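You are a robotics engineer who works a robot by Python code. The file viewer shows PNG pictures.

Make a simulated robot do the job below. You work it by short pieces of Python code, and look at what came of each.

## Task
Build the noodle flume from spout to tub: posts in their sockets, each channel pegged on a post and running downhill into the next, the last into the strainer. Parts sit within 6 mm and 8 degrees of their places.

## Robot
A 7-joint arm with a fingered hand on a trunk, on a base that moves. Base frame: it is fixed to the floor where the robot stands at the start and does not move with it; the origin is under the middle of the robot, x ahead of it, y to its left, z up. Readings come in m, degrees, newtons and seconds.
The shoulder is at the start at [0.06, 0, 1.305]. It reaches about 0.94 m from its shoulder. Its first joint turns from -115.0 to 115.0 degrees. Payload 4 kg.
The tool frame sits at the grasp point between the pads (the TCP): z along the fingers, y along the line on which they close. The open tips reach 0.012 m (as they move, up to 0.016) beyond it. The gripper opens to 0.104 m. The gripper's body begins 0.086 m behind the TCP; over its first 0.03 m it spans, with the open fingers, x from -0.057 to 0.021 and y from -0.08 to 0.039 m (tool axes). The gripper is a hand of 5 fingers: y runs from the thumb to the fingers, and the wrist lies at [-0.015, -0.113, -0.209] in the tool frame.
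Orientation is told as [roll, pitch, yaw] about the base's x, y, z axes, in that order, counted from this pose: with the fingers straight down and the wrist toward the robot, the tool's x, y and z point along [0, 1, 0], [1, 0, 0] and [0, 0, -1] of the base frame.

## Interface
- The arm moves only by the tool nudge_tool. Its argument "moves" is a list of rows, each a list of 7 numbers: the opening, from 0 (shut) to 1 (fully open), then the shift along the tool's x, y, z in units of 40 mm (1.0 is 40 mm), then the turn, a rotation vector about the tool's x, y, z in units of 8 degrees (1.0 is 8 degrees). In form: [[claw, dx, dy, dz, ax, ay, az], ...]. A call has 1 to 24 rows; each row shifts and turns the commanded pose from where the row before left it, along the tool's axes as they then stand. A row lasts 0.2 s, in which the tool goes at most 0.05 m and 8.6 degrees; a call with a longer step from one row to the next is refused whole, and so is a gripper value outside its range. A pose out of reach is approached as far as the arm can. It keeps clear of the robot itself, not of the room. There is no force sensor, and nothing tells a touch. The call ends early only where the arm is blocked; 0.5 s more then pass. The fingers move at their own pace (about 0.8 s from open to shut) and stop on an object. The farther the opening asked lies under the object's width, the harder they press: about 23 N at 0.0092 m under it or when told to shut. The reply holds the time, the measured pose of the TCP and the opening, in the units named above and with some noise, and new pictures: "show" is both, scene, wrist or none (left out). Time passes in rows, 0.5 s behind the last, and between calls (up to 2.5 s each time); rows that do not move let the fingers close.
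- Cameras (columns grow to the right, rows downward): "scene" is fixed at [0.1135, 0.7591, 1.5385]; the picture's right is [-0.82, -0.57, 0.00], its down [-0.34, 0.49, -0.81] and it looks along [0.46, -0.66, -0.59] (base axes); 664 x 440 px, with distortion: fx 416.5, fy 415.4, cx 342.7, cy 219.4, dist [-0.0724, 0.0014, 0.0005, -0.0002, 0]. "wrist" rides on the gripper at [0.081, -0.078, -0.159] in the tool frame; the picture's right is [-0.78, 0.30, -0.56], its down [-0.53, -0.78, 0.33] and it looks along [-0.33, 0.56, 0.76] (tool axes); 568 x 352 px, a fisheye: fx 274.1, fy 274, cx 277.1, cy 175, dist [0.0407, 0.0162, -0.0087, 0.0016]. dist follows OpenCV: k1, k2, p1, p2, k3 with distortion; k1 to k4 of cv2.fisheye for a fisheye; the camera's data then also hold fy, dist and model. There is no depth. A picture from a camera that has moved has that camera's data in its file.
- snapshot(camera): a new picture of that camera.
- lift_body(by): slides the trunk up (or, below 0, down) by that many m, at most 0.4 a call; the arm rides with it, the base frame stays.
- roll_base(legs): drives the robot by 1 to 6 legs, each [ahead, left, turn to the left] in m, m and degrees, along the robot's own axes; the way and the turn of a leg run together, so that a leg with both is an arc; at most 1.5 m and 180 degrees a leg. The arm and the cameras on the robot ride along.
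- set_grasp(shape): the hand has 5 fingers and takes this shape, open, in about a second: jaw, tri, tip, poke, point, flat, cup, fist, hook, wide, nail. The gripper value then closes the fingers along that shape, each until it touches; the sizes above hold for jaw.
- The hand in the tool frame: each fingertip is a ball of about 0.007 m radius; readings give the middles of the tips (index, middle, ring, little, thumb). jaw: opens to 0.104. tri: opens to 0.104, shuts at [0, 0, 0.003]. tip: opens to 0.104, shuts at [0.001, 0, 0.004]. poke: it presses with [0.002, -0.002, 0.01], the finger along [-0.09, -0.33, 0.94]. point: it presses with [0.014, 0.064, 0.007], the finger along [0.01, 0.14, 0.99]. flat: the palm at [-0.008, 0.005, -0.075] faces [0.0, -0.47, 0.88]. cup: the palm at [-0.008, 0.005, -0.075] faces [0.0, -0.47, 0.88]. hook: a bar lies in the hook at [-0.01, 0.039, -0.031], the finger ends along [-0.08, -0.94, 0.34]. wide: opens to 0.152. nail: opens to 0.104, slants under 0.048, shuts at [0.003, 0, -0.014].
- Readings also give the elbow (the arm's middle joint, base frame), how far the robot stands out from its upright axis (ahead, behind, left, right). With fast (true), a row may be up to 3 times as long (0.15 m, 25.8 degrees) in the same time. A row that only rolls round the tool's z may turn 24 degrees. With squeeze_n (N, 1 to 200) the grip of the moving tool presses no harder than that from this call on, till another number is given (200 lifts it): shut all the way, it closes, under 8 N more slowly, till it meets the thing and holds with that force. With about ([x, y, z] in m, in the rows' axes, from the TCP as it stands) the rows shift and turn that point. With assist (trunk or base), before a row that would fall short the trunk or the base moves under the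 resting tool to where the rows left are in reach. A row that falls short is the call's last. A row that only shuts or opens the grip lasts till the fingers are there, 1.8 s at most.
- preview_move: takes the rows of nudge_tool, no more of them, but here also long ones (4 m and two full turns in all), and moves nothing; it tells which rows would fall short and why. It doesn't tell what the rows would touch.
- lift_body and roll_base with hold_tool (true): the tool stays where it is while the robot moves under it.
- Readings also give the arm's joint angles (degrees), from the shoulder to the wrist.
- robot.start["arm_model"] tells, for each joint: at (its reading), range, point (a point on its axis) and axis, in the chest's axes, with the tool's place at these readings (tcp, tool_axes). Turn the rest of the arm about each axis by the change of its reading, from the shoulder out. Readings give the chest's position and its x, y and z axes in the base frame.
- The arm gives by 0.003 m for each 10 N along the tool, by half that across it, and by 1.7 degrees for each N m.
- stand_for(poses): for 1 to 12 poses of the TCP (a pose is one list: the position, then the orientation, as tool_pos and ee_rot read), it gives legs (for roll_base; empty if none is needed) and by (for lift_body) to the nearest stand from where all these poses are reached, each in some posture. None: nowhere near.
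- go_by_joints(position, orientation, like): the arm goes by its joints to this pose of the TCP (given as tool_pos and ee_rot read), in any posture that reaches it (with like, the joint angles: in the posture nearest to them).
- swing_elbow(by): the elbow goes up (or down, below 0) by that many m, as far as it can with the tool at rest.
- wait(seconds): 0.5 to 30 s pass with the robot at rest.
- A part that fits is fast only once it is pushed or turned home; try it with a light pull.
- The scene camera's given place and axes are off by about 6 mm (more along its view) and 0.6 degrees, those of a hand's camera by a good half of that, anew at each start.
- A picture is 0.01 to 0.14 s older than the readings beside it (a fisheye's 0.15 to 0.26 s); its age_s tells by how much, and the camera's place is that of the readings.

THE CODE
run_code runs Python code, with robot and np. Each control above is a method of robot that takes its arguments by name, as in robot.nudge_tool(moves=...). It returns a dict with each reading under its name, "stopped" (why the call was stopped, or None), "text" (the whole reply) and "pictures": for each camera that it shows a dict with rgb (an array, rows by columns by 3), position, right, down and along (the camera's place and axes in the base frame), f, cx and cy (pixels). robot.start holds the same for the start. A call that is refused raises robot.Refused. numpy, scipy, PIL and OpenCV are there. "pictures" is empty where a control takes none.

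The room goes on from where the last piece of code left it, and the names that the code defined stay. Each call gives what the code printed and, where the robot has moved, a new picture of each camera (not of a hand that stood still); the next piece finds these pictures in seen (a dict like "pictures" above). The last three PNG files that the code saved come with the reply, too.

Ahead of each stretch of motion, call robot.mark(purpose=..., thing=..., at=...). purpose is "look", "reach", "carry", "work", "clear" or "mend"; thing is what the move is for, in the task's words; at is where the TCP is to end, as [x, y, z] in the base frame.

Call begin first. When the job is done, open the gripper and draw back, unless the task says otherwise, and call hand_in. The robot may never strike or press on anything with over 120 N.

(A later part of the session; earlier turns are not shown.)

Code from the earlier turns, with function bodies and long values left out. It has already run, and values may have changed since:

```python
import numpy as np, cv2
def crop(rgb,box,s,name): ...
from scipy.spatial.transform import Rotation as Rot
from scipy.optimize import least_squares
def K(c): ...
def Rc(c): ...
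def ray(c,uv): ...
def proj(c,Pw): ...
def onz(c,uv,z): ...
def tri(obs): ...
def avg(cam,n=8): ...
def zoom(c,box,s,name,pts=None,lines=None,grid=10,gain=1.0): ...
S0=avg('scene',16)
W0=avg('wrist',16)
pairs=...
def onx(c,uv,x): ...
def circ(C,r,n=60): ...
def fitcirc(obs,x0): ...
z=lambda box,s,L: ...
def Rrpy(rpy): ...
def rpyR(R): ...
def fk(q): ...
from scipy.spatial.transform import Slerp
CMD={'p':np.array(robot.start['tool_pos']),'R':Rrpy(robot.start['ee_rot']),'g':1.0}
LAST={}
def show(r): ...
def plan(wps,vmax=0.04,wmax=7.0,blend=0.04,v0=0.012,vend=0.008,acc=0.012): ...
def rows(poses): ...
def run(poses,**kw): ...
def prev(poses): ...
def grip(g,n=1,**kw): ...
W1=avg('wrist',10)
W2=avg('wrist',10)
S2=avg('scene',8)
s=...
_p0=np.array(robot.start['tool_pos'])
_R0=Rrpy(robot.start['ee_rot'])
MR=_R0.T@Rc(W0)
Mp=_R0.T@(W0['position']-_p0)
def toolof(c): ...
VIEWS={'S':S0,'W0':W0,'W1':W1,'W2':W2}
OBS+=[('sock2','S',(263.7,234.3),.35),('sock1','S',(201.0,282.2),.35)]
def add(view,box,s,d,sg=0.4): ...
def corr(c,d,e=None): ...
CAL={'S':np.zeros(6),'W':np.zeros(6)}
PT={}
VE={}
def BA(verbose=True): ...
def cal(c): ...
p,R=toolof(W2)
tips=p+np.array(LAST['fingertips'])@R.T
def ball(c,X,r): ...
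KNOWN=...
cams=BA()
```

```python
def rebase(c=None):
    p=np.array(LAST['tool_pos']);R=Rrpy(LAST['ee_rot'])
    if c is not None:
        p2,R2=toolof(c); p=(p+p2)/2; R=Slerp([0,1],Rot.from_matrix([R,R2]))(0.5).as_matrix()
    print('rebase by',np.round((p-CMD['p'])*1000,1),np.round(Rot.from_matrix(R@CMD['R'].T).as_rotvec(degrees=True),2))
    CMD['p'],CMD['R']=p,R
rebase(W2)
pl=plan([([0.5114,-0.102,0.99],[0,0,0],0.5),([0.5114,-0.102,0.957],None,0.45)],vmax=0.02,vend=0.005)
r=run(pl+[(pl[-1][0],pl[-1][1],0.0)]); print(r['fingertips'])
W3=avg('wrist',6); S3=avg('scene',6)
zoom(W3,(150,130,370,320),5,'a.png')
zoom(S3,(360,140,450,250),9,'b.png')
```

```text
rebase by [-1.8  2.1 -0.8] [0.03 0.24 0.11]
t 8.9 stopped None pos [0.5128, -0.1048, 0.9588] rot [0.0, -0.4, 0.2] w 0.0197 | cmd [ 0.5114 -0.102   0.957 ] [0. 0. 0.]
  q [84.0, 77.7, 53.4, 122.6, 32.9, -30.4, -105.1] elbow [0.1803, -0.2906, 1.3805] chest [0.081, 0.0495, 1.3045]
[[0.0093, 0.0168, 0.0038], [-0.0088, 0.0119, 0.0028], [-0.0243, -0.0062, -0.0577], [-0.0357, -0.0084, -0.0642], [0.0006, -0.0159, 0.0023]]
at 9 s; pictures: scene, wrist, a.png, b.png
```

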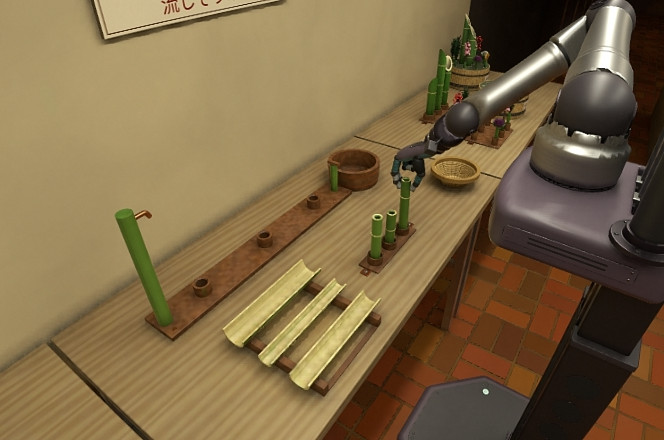

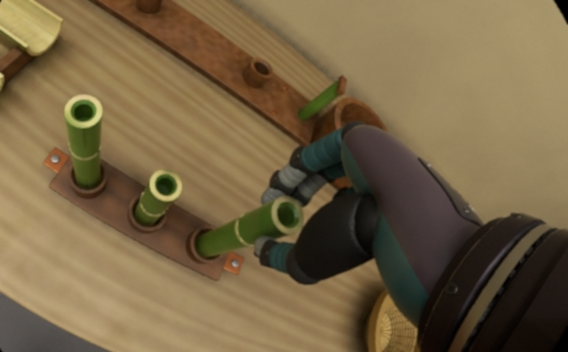

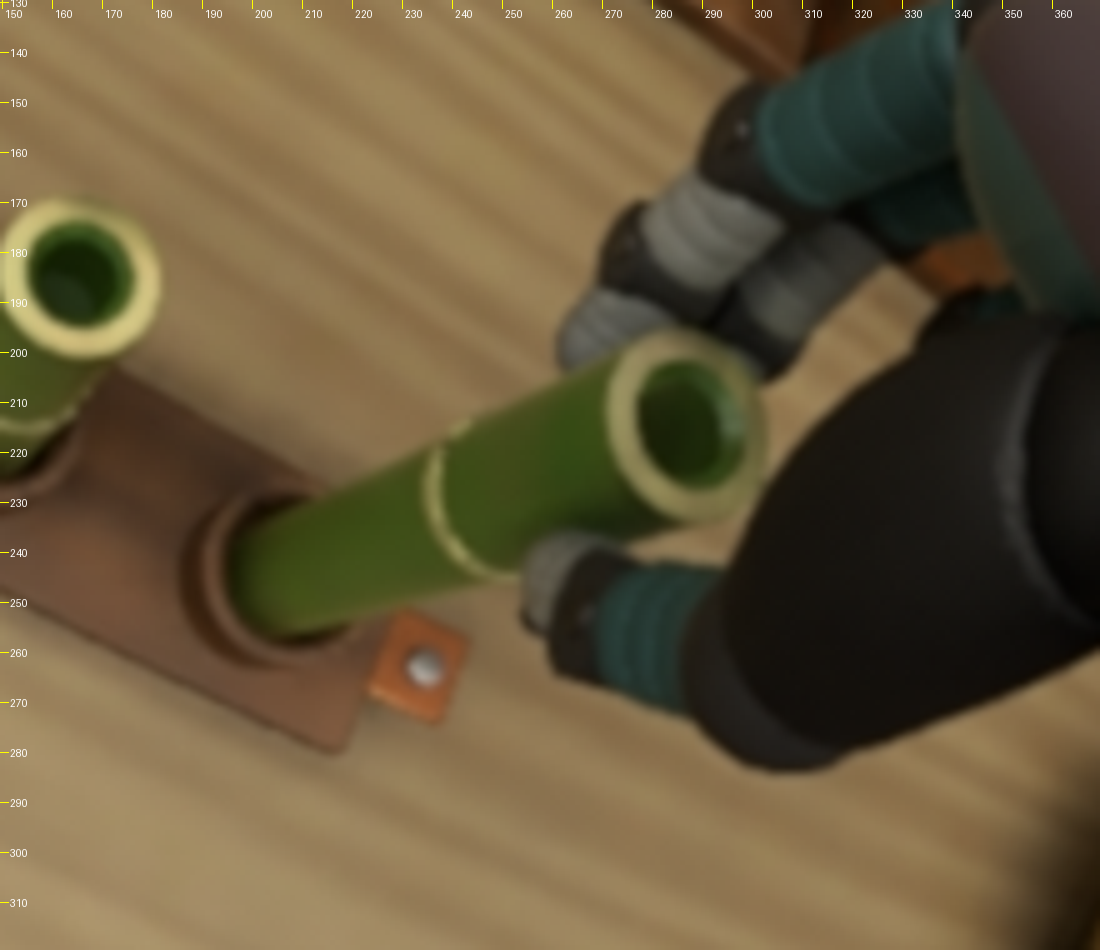

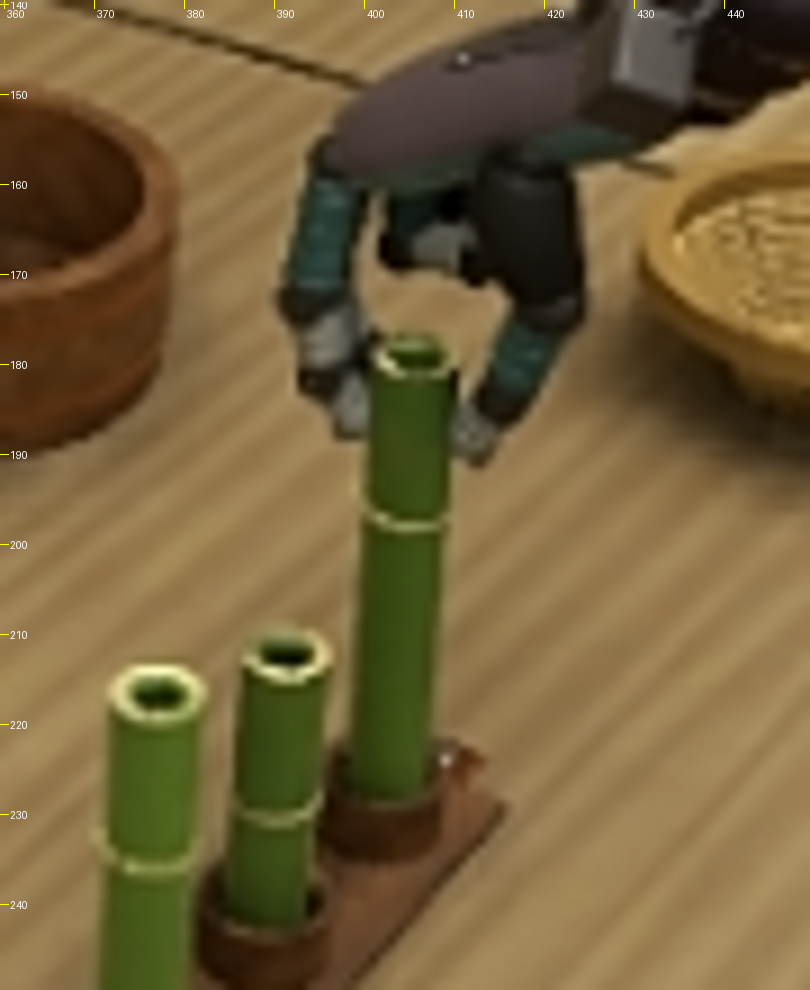

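```python
CMD['p']=CMD['p']+np.array([1.8,-2.1,0.8])*1e-3
CMD['R']=Rot.from_rotvec([-0.03,-0.24,-0.11],degrees=True).as_matrix()@CMD['R']
Sc=cal(S0)
s1=onz(Sc,(201.0,282.2),0.843); print(s1, 'spout',onx(Sc,(149.5,216),0.783))
p=CMD['p'].copy()
tgt=np.array([s1[0]-0.001,s1[1]-0.003,1.016])
pl=plan([(p+[0,0,0.075],None,None,0.025),([0.62,-0.04,1.05],[0,0,0],None),([tgt[0]-0.01,tgt[1]-0.02,1.05],None,None),(tgt,None,None,0.02)],blend=0.045,vmax=0.045,v0=0.006,vend=0.005)
prev(pl)
robot.mark(purpose='carry',thing='tall post',at=[float(tgt[0]),float(tgt[1]),0.968])
r=run(pl+[pl[-1]]); print(r['fingertips'])
W4=avg('wrist',8); S4=avg('scene',8)
zoom(W4,(130,130,350,320),5,'a.png')
zoom(S4,(130,170,260,310),8,'b.png')
```

```text
[0.7832 0.3829 0.843 ] spout [0.783  0.4487 1.0749]
20 rows: every row is in reach
fingertips at the last pose, as now bent (base frame): [[0.797, 0.39, 1.014], [0.792, 0.372, 1.015], [0.774, 0.356, 1.076], [0.773, 0.345, 1.082], [0.764, 0.382, 1.016]]
t 14.1 stopped None pos [0.7777, 0.3819, 1.0176] rot [0.0, 0.0, 0.1] w 0.0151 | cmd [0.7822 0.3799 1.016 ] [0. 0. 0.]
  q [-5.8, 83.2, 61.7, 57.4, 73.6, -55.2, -104.1] elbow [0.4846, 0.0877, 1.3446] chest [0.0824, 0.0519, 1.3044]
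[[0.0092, 0.0151, 0.0043], [-0.0079, 0.0103, 0.005], [-0.0248, -0.0042, -0.0662], [-0.0366, -0.0054, -0.0711], [0.0005, -0.0171, 0.0013]]
at 14 s; pictures: scene, wrist, a.png, b.png
```

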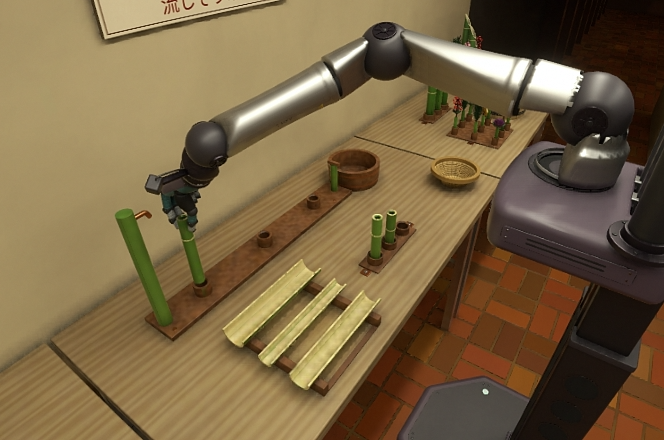

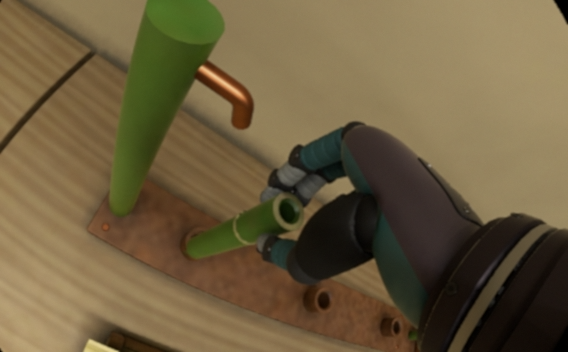

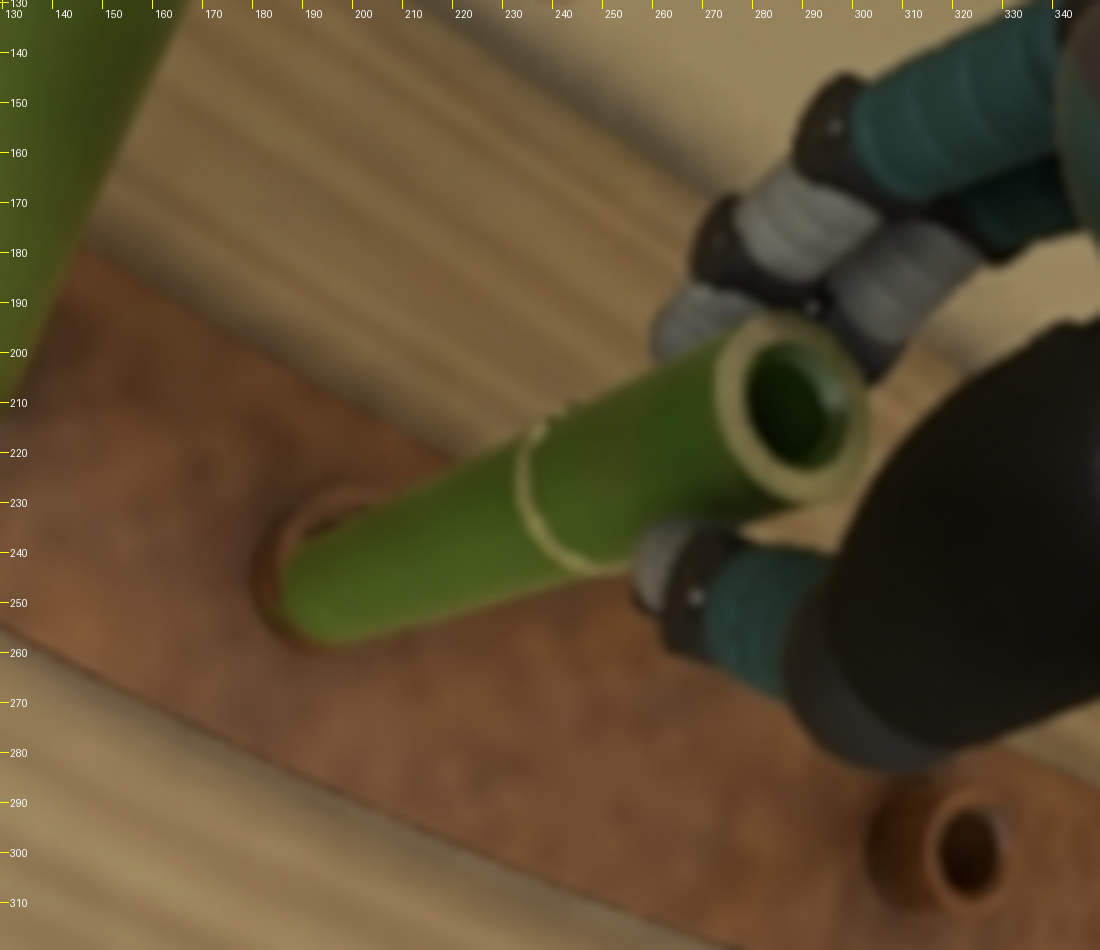

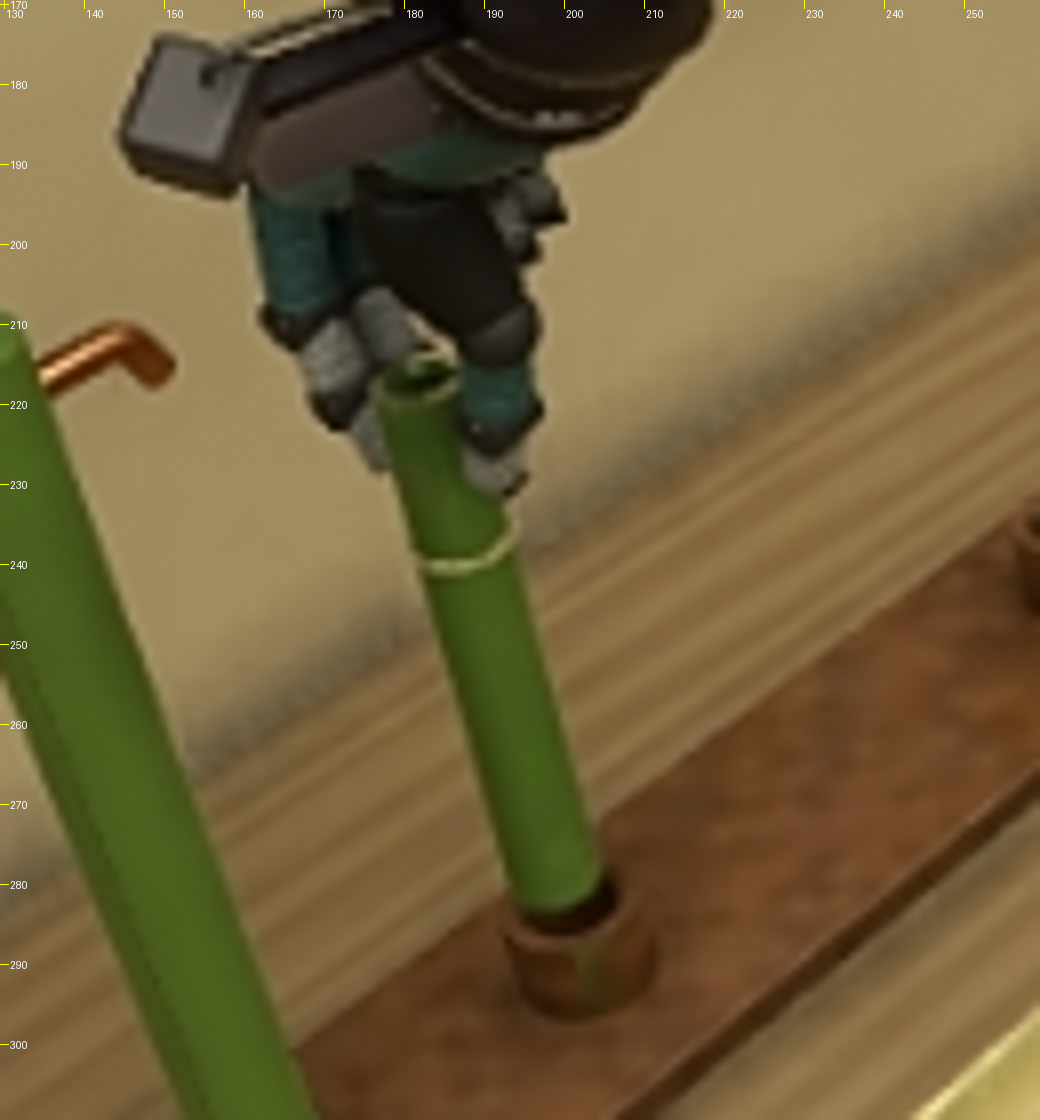

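```python
zoom(W4,(70,170,240,280),7,'a.png',gain=1.5)
zoom(W4,(280,265,430,352),8,'b.png',gain=1.5)
zoom(W4,(130,0,290,140),7,'c.png',gain=1.3)
```

```text
at 14 s; pictures: a.png, b.png, c.png
```

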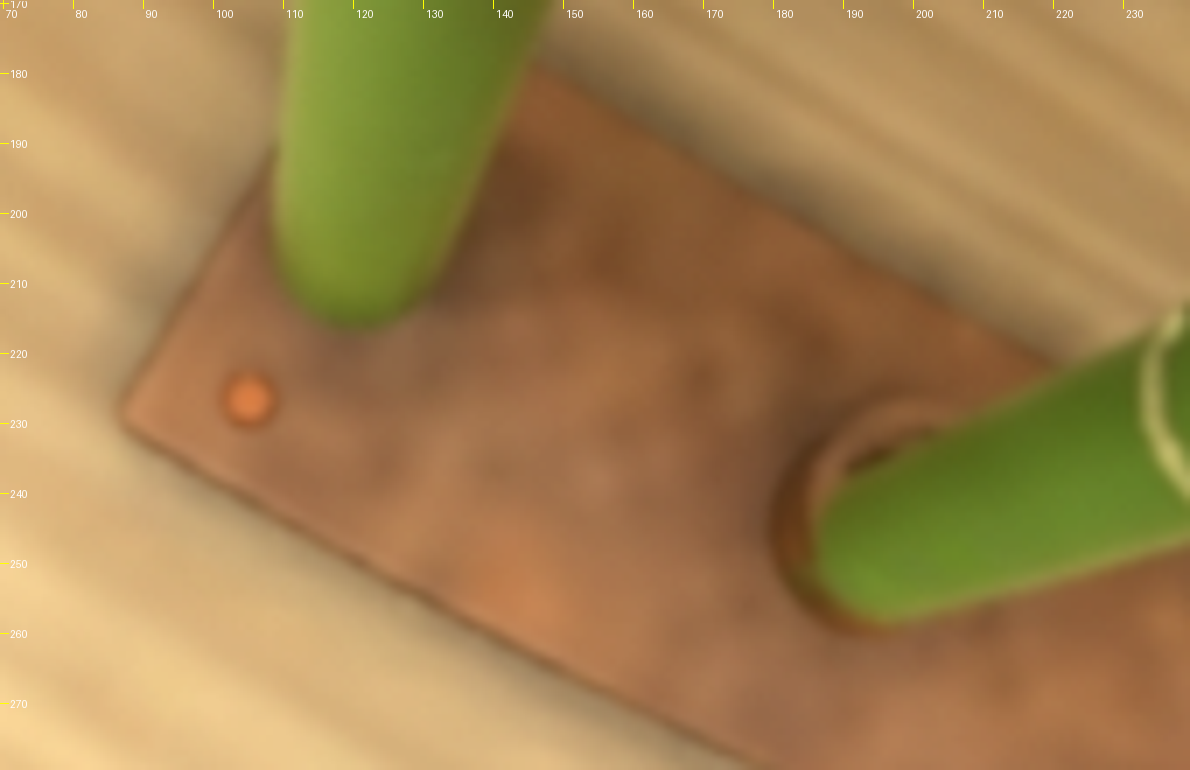

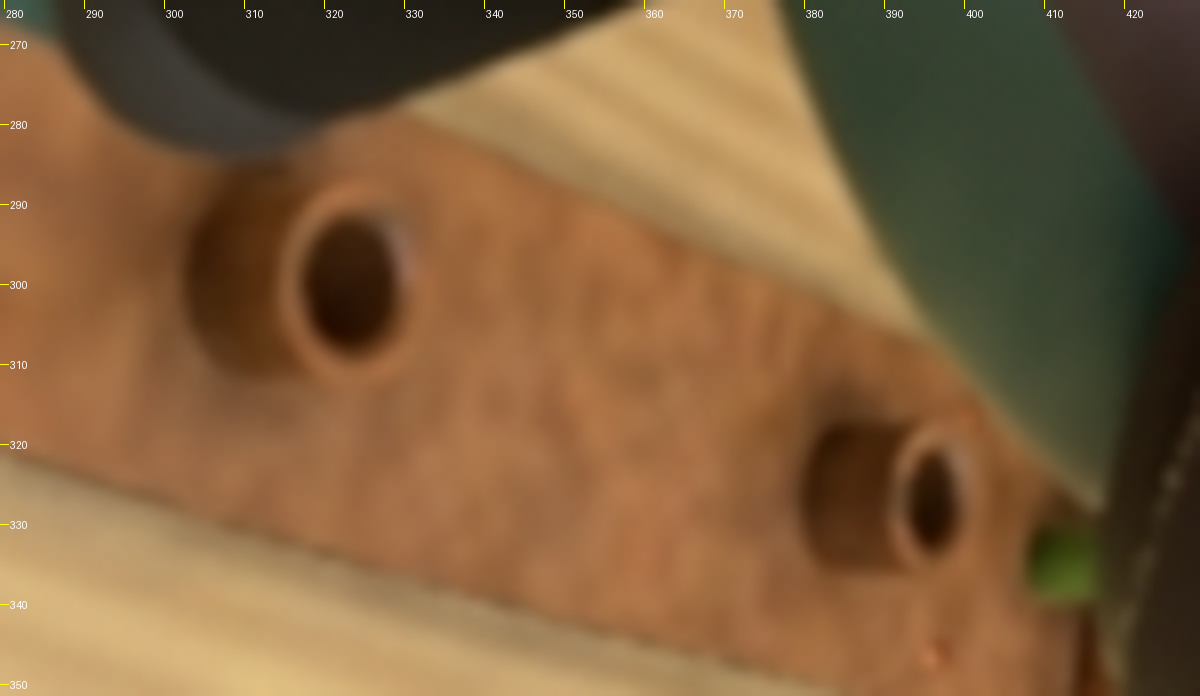

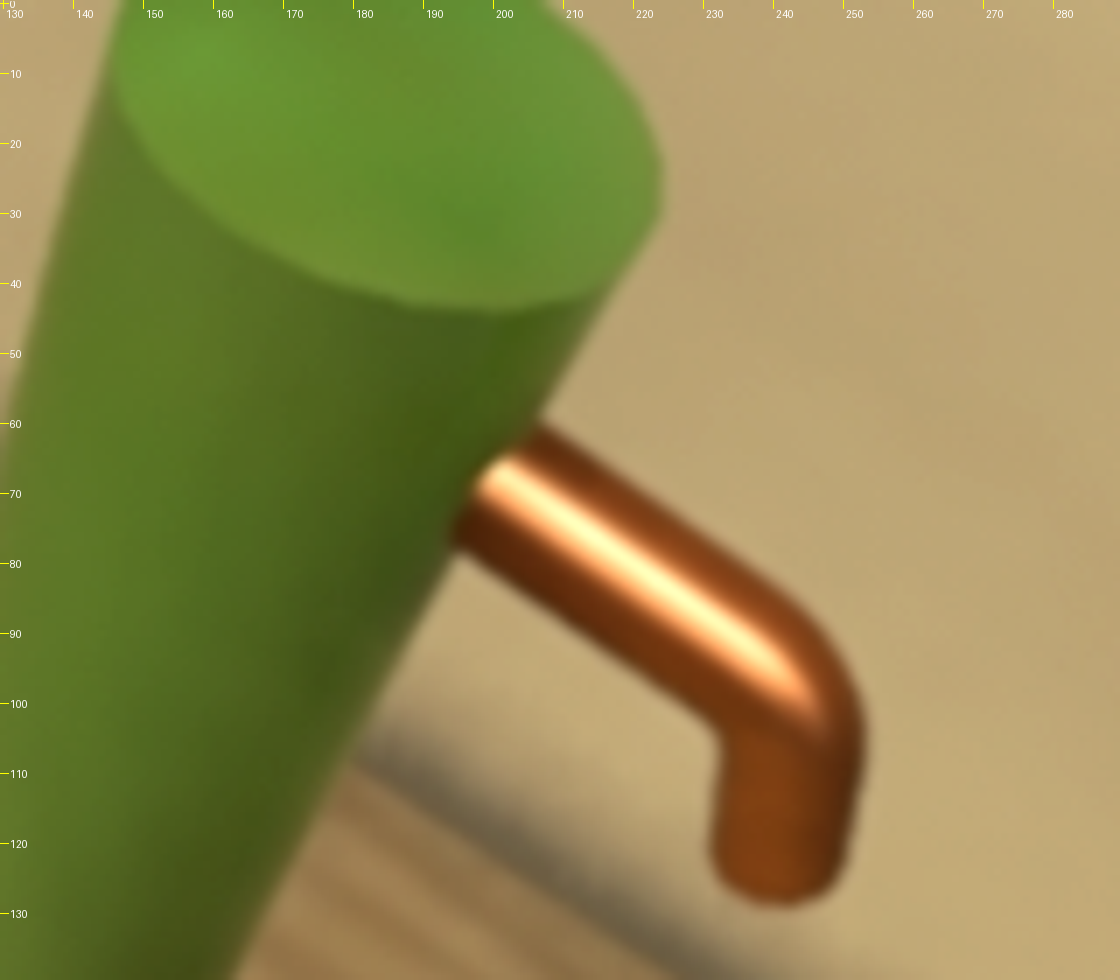

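```python
VIEWS['W4']=W4; VIEWS['W3']=W3
add('W4',(280,265),8,{'sock2':(353,283),'sock3':(935,497),'nail3':(935,657)})
add('W4',(70,170),7,{'nail1':(248,399),'boardc2':(117,412)})
add('S',(105,195),7,{'nail1':(487,934),'boardc2':(474,1004)},0.5)
add('W2',(0,0),4,{'nail3':(1043,511)},0.6)
add('W3',(150,130),5,{'screw2':(425,668),'postS':(81,278),'rackc2':(340,757)})
# sock1 in W4: far outer rim and left outer rim give its centre
add('W4',(70,170),7,{'sock1':(908,497)},0.8)
cams=BA()
from scipy.ndimage import map_coordinates,gaussian_filter
def cylcontour(c,B,T,r,n=14,frac=(0.02,0.7)):
    a=(T-B)/np.linalg.norm(T-B); v=c['position']-B; v=v-a*(v@a); d=np.linalg.norm(v); v/=d; w=np.cross(a,v)
    al=np.arccos(r/d); out=[];nr=[]
    for sg in(1,-1):
        e=v*np.cos(al)+sg*w*np.sin(al)
        for t in np.linspace(*frac,n): out.append(B+(T-B)*t+r*e); nr.append(e)
    for t in np.linspace(-al*0.85,al*0.85,n):
        e=v*np.cos(t)+w*np.sin(t); out.append(B+r*e); nr.append(np.cross(np.cross(a,e),B+r*e-c['position'])*1.0); 
        nr[-1]/=np.linalg.norm(nr[-1]); 
        if nr[-1]@a>0: nr[-1]=-nr[-1]
    out=np.array(out);nr=np.array(nr);u=proj(c,out);nn=proj(c,out+nr*1e-4)-u; return u,nn/np.linalg.norm(nn,axis=1)[:,None]
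def green(c):
    f=c['rgb'].astype(float); return gaussian_filter((f[...,1]-f[...,0])/(f[...,1]+f[...,0]+20),0.5)
def edges(img,u,n,w=3):
    s=np.arange(-w-0.5,w+0.51,0.1); out=[];st=[]
    for a,b in zip(u,n):
        pr=map_coordinates(img,[a[1]+s*b[1],a[0]+s*b[0]],order=3,prefilter=True) if False else map_coordinates(img,[a[1]+s*b[1],a[0]+s*b[0]],order=1)
        g=pr[:-10]-pr[10:]; ss=s[5:-5]; k=np.argmax(g); m=(np.abs(ss-ss[k])<1.5); wt=np.clip(g-0.4*g[k],0,None)*m
        out.append(a+b*(ss*wt).sum()/max(wt.sum(),1e-9)); st.append(g[k])
    return np.array(out),np.array(st)
def fitpost(cs,tops,B0,L,r=0.0125,frac=(0.02,0.65),fitL=False):
    T0,_=tri(list(zip(cs,tops))) if len(tops)==len(cs) else (None,None)
    x=np.r_[B0,T0,r]; G=[green(c) for c in cs]
    for it,w in enumerate((5,3,2,2)):
        E=[]
        for c,g in zip(cs,G):
            u,n=cylcontour(c,x[:3],x[3:6],x[6],frac=frac); e,st=edges(g,u,n,w); E.append((e,st>0.02))
        def res(x):
            out=[]
            for c,(e,ok),tp in zip(cs,E,tops):
                u,n=cylcontour(c,x[:3],x[3:6],x[6],frac=frac); out+=[((u-e)*n).sum(1)*ok,(proj(c,x[3:6])[0]-tp)*2]
            return np.r_[np.concatenate(out),(np.linalg.norm(x[3:6]-x[:3])-L)*(100 if fitL else 500)]
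        rr=least_squares(res,x,x_scale=1e-3,loss='soft_l1',f_scale=0.4); x=rr.x
    a=x[3:6]-x[:3]; print('B',x[:3],'T',x[3:6],'r',round(x[6],4),'L',round(np.linalg.norm(a),4),'lean deg',np.degrees(a[:2]/a[2]),'rms',np.sqrt(np.mean(rr.fun**2)).round(2))
    return x
cs=[cams['W4'],cal(S4)]
x=fitpost(cs,[(130+792/5-.5,130+407/5-.5),(130+421/8-.5,170+377/8-.5)],np.array([0.776,0.386,0.86]),0.175)
print('socket',PT['sock1'],'diff mm',(PT['sock1']-x[:3])*1000)
zoom(W4,(170,180,320,280),8,'a.png',gain=1.5,pts=cylcontour(cs[0],x[:3],x[3:6],x[6])[0],lines=[proj(cs[0],circ(PT['sock1'],r_)) for r_ in(0.0145,0.02)])
zoom(S4,(165,200,225,305),10,'b.png',gain=1.5,pts=cylcontour(cs[1],x[:3],x[3:6],x[6])[0],lines=[proj(cs[1],circ(PT['sock1'],r_)) for r_ in(0.0145,0.02)])
zoom(W4,(280,265,430,352),8,'c.png',gain=1.5,lines=[proj(cs[0],circ(PT['sock2'],r_)) for r_ in(0.0145,0.02)])
```

```text
cost 13.132175839313987 n 174 S [0.3059 2.569  1.6995] [-0.0156 -0.171   0.2155] W [-1.0727  2.5595 -0.6773] [-0.1701  0.0675  0.3874] sdW [0.9303 0.8834 1.5769]
boardc [ 0.7447 -0.1909  0.8117] [2.7 1.7 3.1] maxres 0.3
boardc2 [0.7351 0.514  0.8105] [1.8 1.6 4.3] maxres 0.4
chMfar [0.4577 0.1913 0.8505] [1.7 1.9 2.4] maxres 0.3
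chNfar [0.5368 0.1926 0.8457] [1.4 1.6 2.1] maxres 0.4
chWfar [0.6329 0.1951 0.8578] [1.6 1.5 2.1] maxres 0.2
nail1 [0.749  0.4948 0.8152] [1.6 1.3 3.2] maxres 0.4
nail3 [ 0.7562 -0.1122  0.8148] [1.8 1.6 2.1] maxres 0.2
postL [ 0.5125 -0.1022  0.9775] [0.9 0.8 1.3] maxres 0.1
postM [0.511  0.0478 0.9464] [0.9 1.  1.4] maxres 0.1
postS [ 0.5116 -0.0272  0.9157] [0.9 0.9 1.4] maxres 0.1
rackc1 [0.4814 0.0814 0.8031] [1.3 1.4 2.3] maxres 0.2
rackc2 [ 0.4845 -0.1365  0.8027] [1.3 1.3 2.3] maxres 0.5
screw1 [0.5098 0.095  0.8035] [1.1 1.1 1.7] maxres 0.2
screw2 [ 0.5134 -0.1488  0.8025] [1.2 1.1 1.6] maxres 0.3
sock1 [0.7872 0.3822 0.8413] [2.3 1.7 3.6] maxres 1.0
sock2 [0.7881 0.1645 0.8438] [1.3 1.2 1.7] maxres 0.2
sock3 [ 0.7912 -0.0526  0.8437] [1.4 1.1 1.7] maxres 0.3
 known W2 [ 0.1 -0.1]
 known W2 [-0.4 -0.2]
 known W2 [1.  0.7]
 known S [0.4 0.2]
 known S [-0.1  0.2]
B [0.7719 0.3897 0.8654] T [0.7767 0.3868 1.0409] r 0.0126 L 0.1756 lean deg [ 1.5852 -0.9289] rms 0.59
socket [0.7872 0.3822 0.8413] diff mm [ 15.3606  -7.5377 -24.1401]
at 14 s; pictures: a.png, b.png, c.png
```

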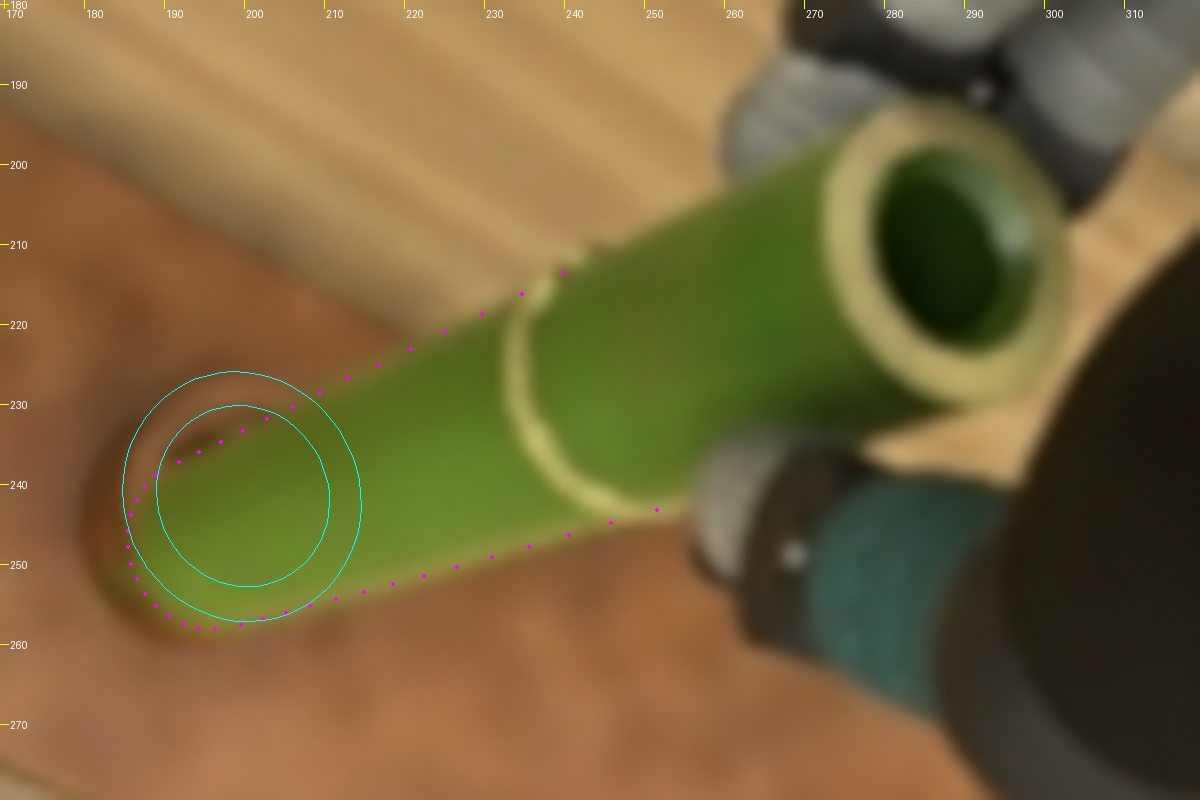

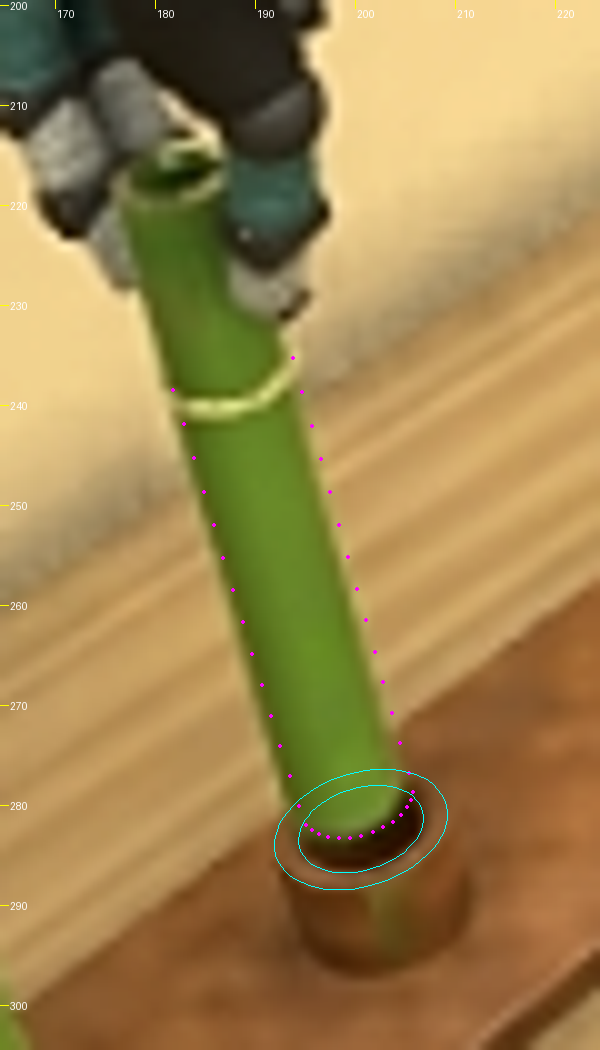

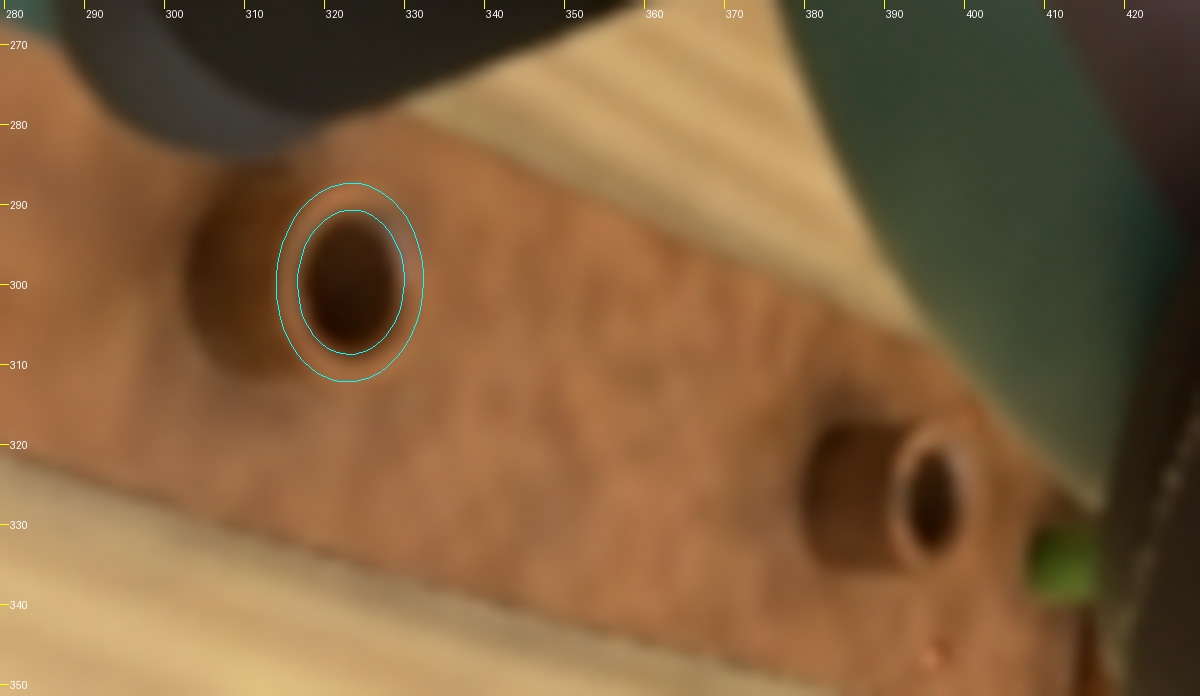

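```python
for o in OBS:
    if o[1] in('W4',) or (o[1]=='S' and o[0] in('sock1','sock2','sock3','nail1','boardc2')): print(o[0],o[1],np.round(proj(cams[o[1]],PT[o[0]])[0]-o[2],2))
for v in VE: print(v,VE[v][:3]*1000,np.degrees(VE[v][3:]))
s1=2*PT['sock2']-PT['sock3']; print(s1,proj(cams['S'],s1),proj(cams['W4'],s1))
zoom(S0,(185,270,220,305),24,'a.png',gain=2,grid=2,lines=[proj(cams['S'],circ(s1,r_)) for r_ in(0.0145,0.02)])
zoom(S4,(185,270,220,305),24,'b.png',gain=2,grid=2,lines=[proj(cams['S'],circ(s1,r_)) for r_ in(0.0145,0.02)])
zoom(W4,(175,220,220,265),20,'c.png',gain=2,grid=5,lines=[proj(cams['W4'],circ(s1,r_)) for r_ in(0.0145,0.02)]+[proj(cams['W4'],circ(s1-[0,0,0.03],0.02))])
```

```text
sock3 S [0.03 0.06]
sock2 S [ 0.24 -0.01]
sock1 S [-0.38  0.17]
sock2 W4 [-0.12 -0.1 ]
sock3 W4 [-0.25  0.13]
nail3 W4 [ 0.1  -0.06]
nail1 W4 [-0.07 -0.14]
boardc2 W4 [0.06 0.12]
nail1 S [ 0.44 -0.06]
boardc2 S [-0.35  0.04]
sock1 W4 [0.81 0.96]
W0 [ 0.1178 -0.2268  0.0724] [-0.0708 -0.0449 -0.0185]
W1 [-0.0447 -0.097  -0.0952] [-0.0006  0.014   0.0244]
W2 [ 0.1369 -0.4884  0.4562] [-0.0493 -0.0213 -0.0386]
W4 [-0.1149 -0.0501 -0.2255] [ 0.0429  0.0207 -0.0225]
W3 [-0.2312  1.009  -0.2435] [0.0897 0.0288 0.015 ]
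[0.785  0.3817 0.8438] [[201.1602 281.8711]] [[200.2675 242.9271]]
at 14 s; pictures: a.png, b.png, c.png
```

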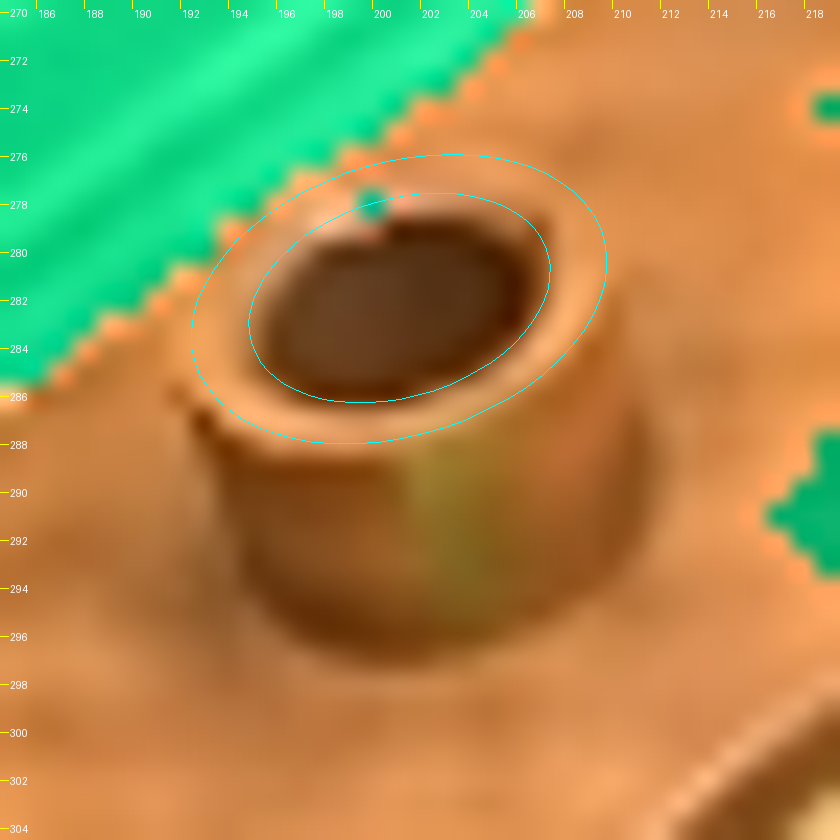

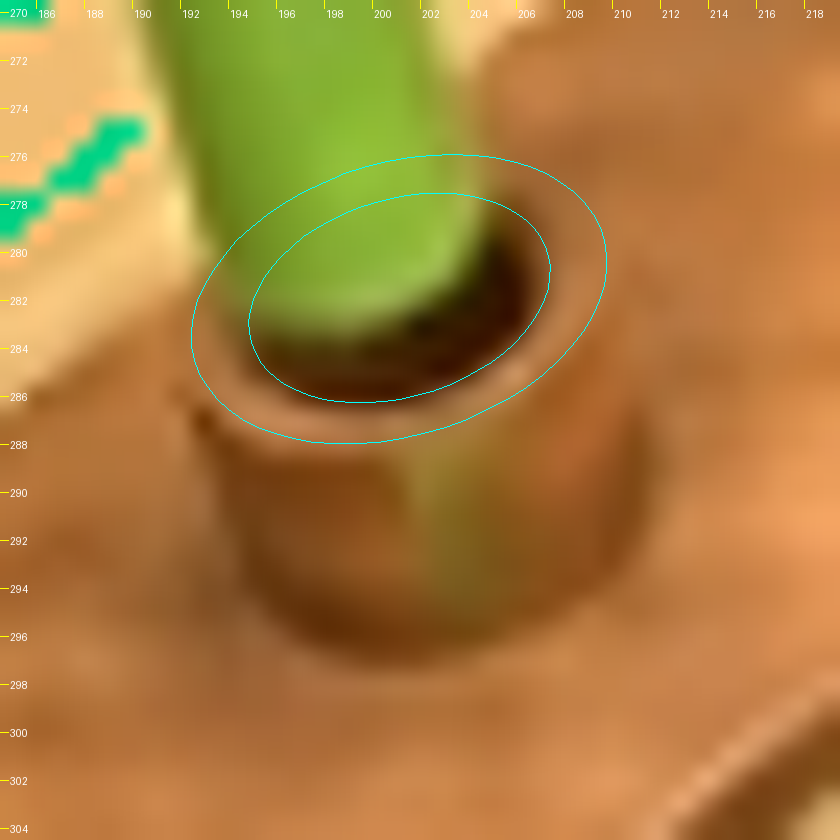

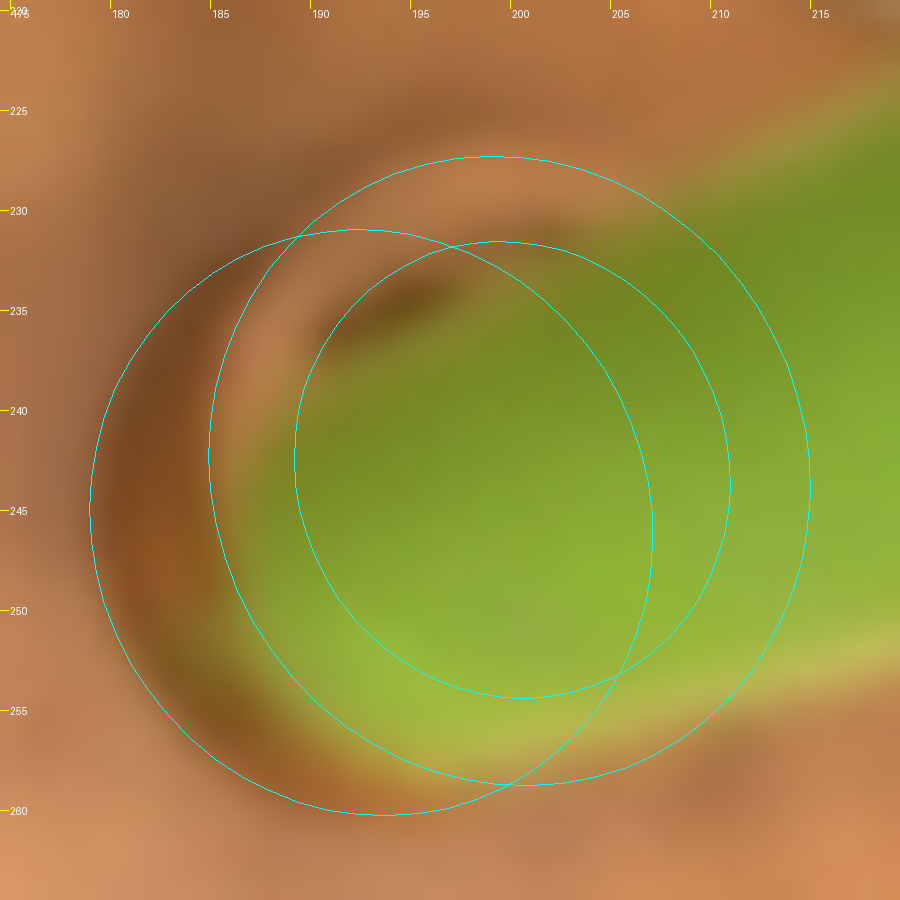

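```python
OBS[:]=[o for o in OBS if not(o[0]=='sock1' and o[1]=='W4')]
OBS.append(('sock1','W4',(200.1,242.6),0.5)); cams=BA(False); print(PT['sock1'],PT['sock2'],PT['sock3'])
cs=[cams['W4'],cal(S4)]
tops=[(130+792/5-.5,130+407/5-.5),(130+421/8-.5,170+377/8-.5)]
print(tri(list(zip(cs,tops))))
print(tri([(cs[0],(196.0,247.3)),(cs[1],(198.8,279.0))]))
for zz in (0.858,0.862,0.866): print(zz,onz(cs[0],(196.0,247.3),zz),onz(cs[1],(198.8,279.0),zz),'top',onz(cs[0],tops[0],zz+0.175),onz(cs[1],tops[1],zz+0.175))
p,R=toolof(W4); tips=p+np.array(LAST['fingertips'])@R.T; print(p,tips)
x=fitpost(cs,tops,np.array([0.776,0.386,0.86]),0.175)
zoom(S4,(160,195,210,245),18,'a.png',gain=1.6,grid=5,lines=[ball(cs[1],t,0.007) for t in tips]+[proj(cs[1],circ(x[3:6],0.0125))])
zoom(W4,(245,180,315,265),11,'b.png',gain=1.6,grid=5,lines=[ball(cs[0],t,0.007) for t in tips]+[proj(cs[0],circ(x[3:6],0.0125))])
```

```text
[0.7853 0.3818 0.8433] [0.788  0.1643 0.8438] [ 0.791  -0.0528  0.8439]
(array([0.7785, 0.3854, 1.0388]), [array([0.7, 0.4]), array([-0.2,  0.2])])
(array([0.7713, 0.3914, 0.8701]), [array([-0.5, -0.5]), array([ 0.3, -0.2])])
0.858 [0.7739 0.3878 0.858 ] [0.7835 0.3855 0.858 ] top [0.7819 0.3827 1.033 ] [0.7864 0.3804 1.033 ]
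0.862 [0.773  0.3887 0.862 ] [0.7795 0.3877 0.862 ] top [0.7796 0.385  1.037 ] [0.7811 0.3834 1.037 ]
0.866 [0.772  0.3896 0.866 ] [0.7756 0.3899 0.866 ] top [0.7772 0.3872 1.041 ] [0.7757 0.3864 1.041 ]
[0.7781 0.3816 1.0193] [[0.7932 0.3908 1.015 ]
 [0.7884 0.3737 1.0144]
 [0.7738 0.357  1.0856]
 [0.7726 0.3452 1.0906]
 [0.761  0.3821 1.018 ]]
B [0.7718 0.3896 0.8656] T [0.7766 0.3868 1.0409] r 0.0125 L 0.1754 lean deg [ 1.593  -0.9154] rms 0.52
at 14 s; pictures: a.png, b.png
```

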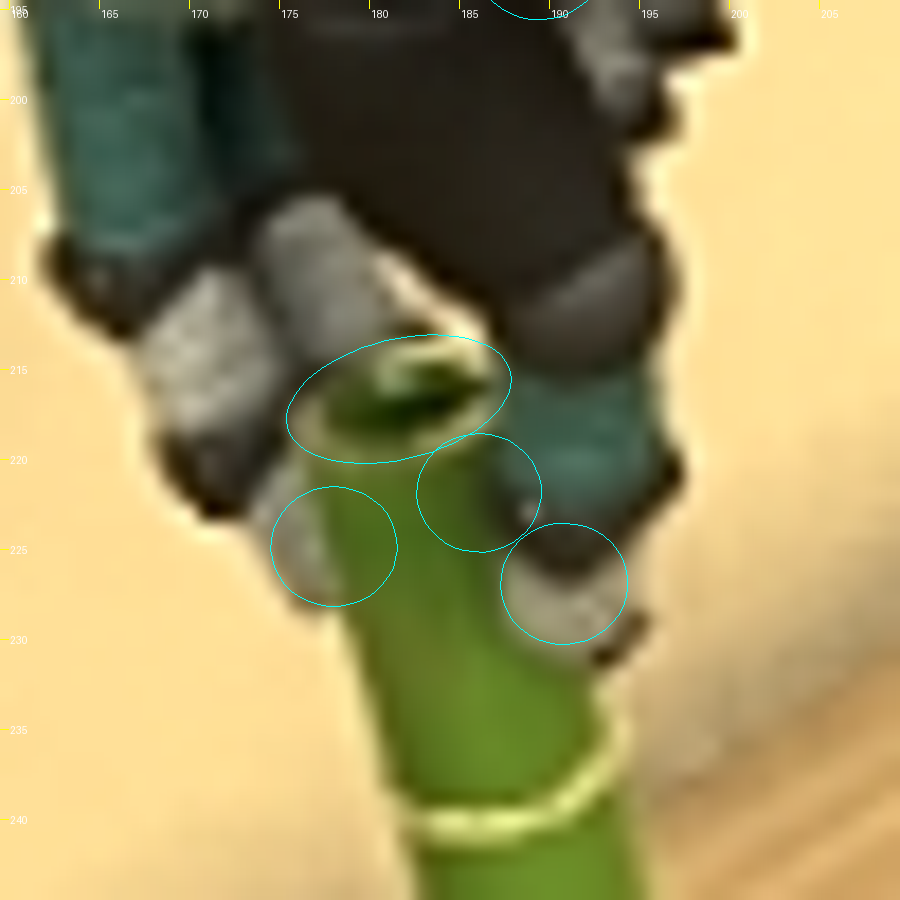

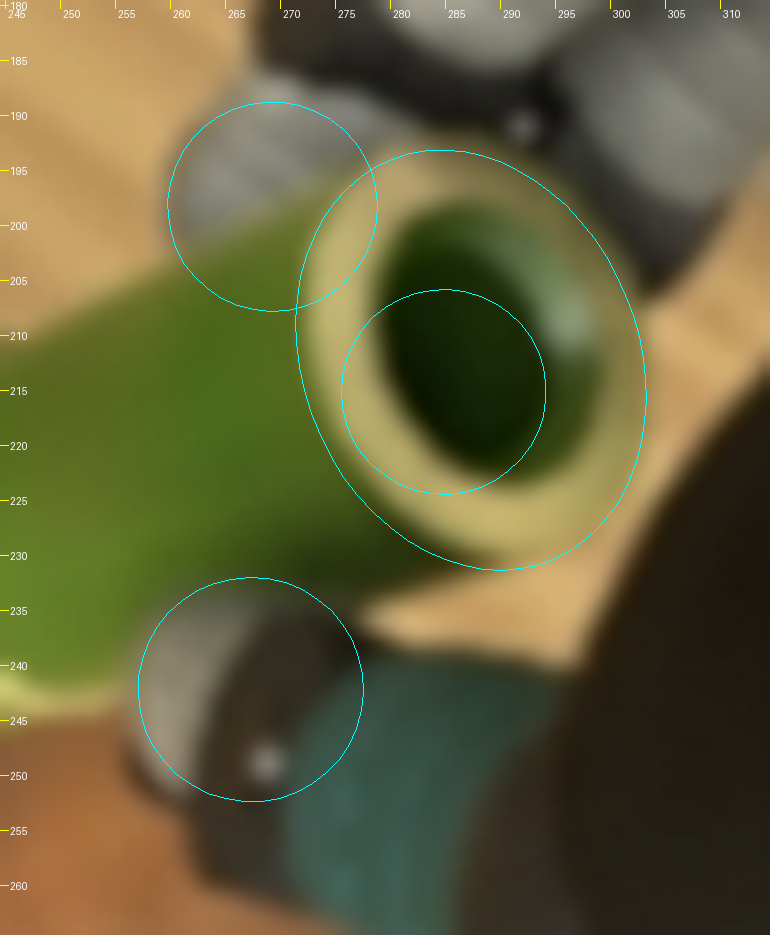

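```python
x=fitpost(cs,tops,np.array([0.772,0.39,0.866]),0.172,fitL=True)
def align(x,target,c,frac=1.0):
    """new commanded pose that stands the post upright with its foot at target (relative to the measured tool pose)"""
    pm,Rm=toolof(c); B,T=x[:3],x[3:6]; a=(T-B)/np.linalg.norm(T-B)
    ax=np.cross(a,[0,0,1.]); Q=Rot.from_rotvec(ax*frac).as_matrix()
    return np.array(target)+Q@(pm-B),Q@Rm
CMD['p'],CMD['R']=toolof(W4)
pn,Rn=align(x,PT['sock1']+[0,0,0.007],W4); print(pn,rpyR(Rn))
r=run(plan([(pn,Rn,None)],vmax=0.008,v0=0.005,vend=0.003)); print(r['fingertips'])
W5=avg('wrist',8); S5=avg('scene',8); print(toolof(W5)[0],rpyR(toolof(W5)[1]))
zoom(W5,(170,180,320,280),8,'a.png',gain=1.5,lines=[proj(cal(W5),circ(PT['sock1'],r_)) for r_ in(0.0145,0.02)])
zoom(S5,(165,200,225,305),10,'b.png',gain=1.5,lines=[proj(cal(S5),circ(PT['sock1'],r_)) for r_ in(0.0145,0.02)])
```

```text
B [0.7718 0.3896 0.8654] T [0.7765 0.3871 1.0412] r 0.0125 L 0.1759 lean deg [ 1.5099 -0.8372] rms 0.52
[0.7875 0.376  1.0044] [-1.0312 -1.5587  0.0465]
t 15.1 stopped None pos [0.789, 0.3761, 1.0044] rot [-0.8, -1.5, 0.0] w 0.0151 | cmd [0.7875 0.376  1.0044] [-1.03 -1.56  0.05]
  q [-6.3, 84.7, 60.1, 55.6, 71.6, -53.5, -103.4] elbow [0.4854, 0.0895, 1.3375] chest [0.0825, 0.052, 1.3044]
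[[0.0092, 0.0151, 0.0043], [-0.0079, 0.0103, 0.005], [-0.0248, -0.0042, -0.0662], [-0.0366, -0.0054, -0.0711], [0.0005, -0.0171, 0.0013]]
[0.7887 0.3766 1.0036] [-1.0301 -1.6689  0.0717]
at 15 s; pictures: scene, wrist, a.png, b.png
```

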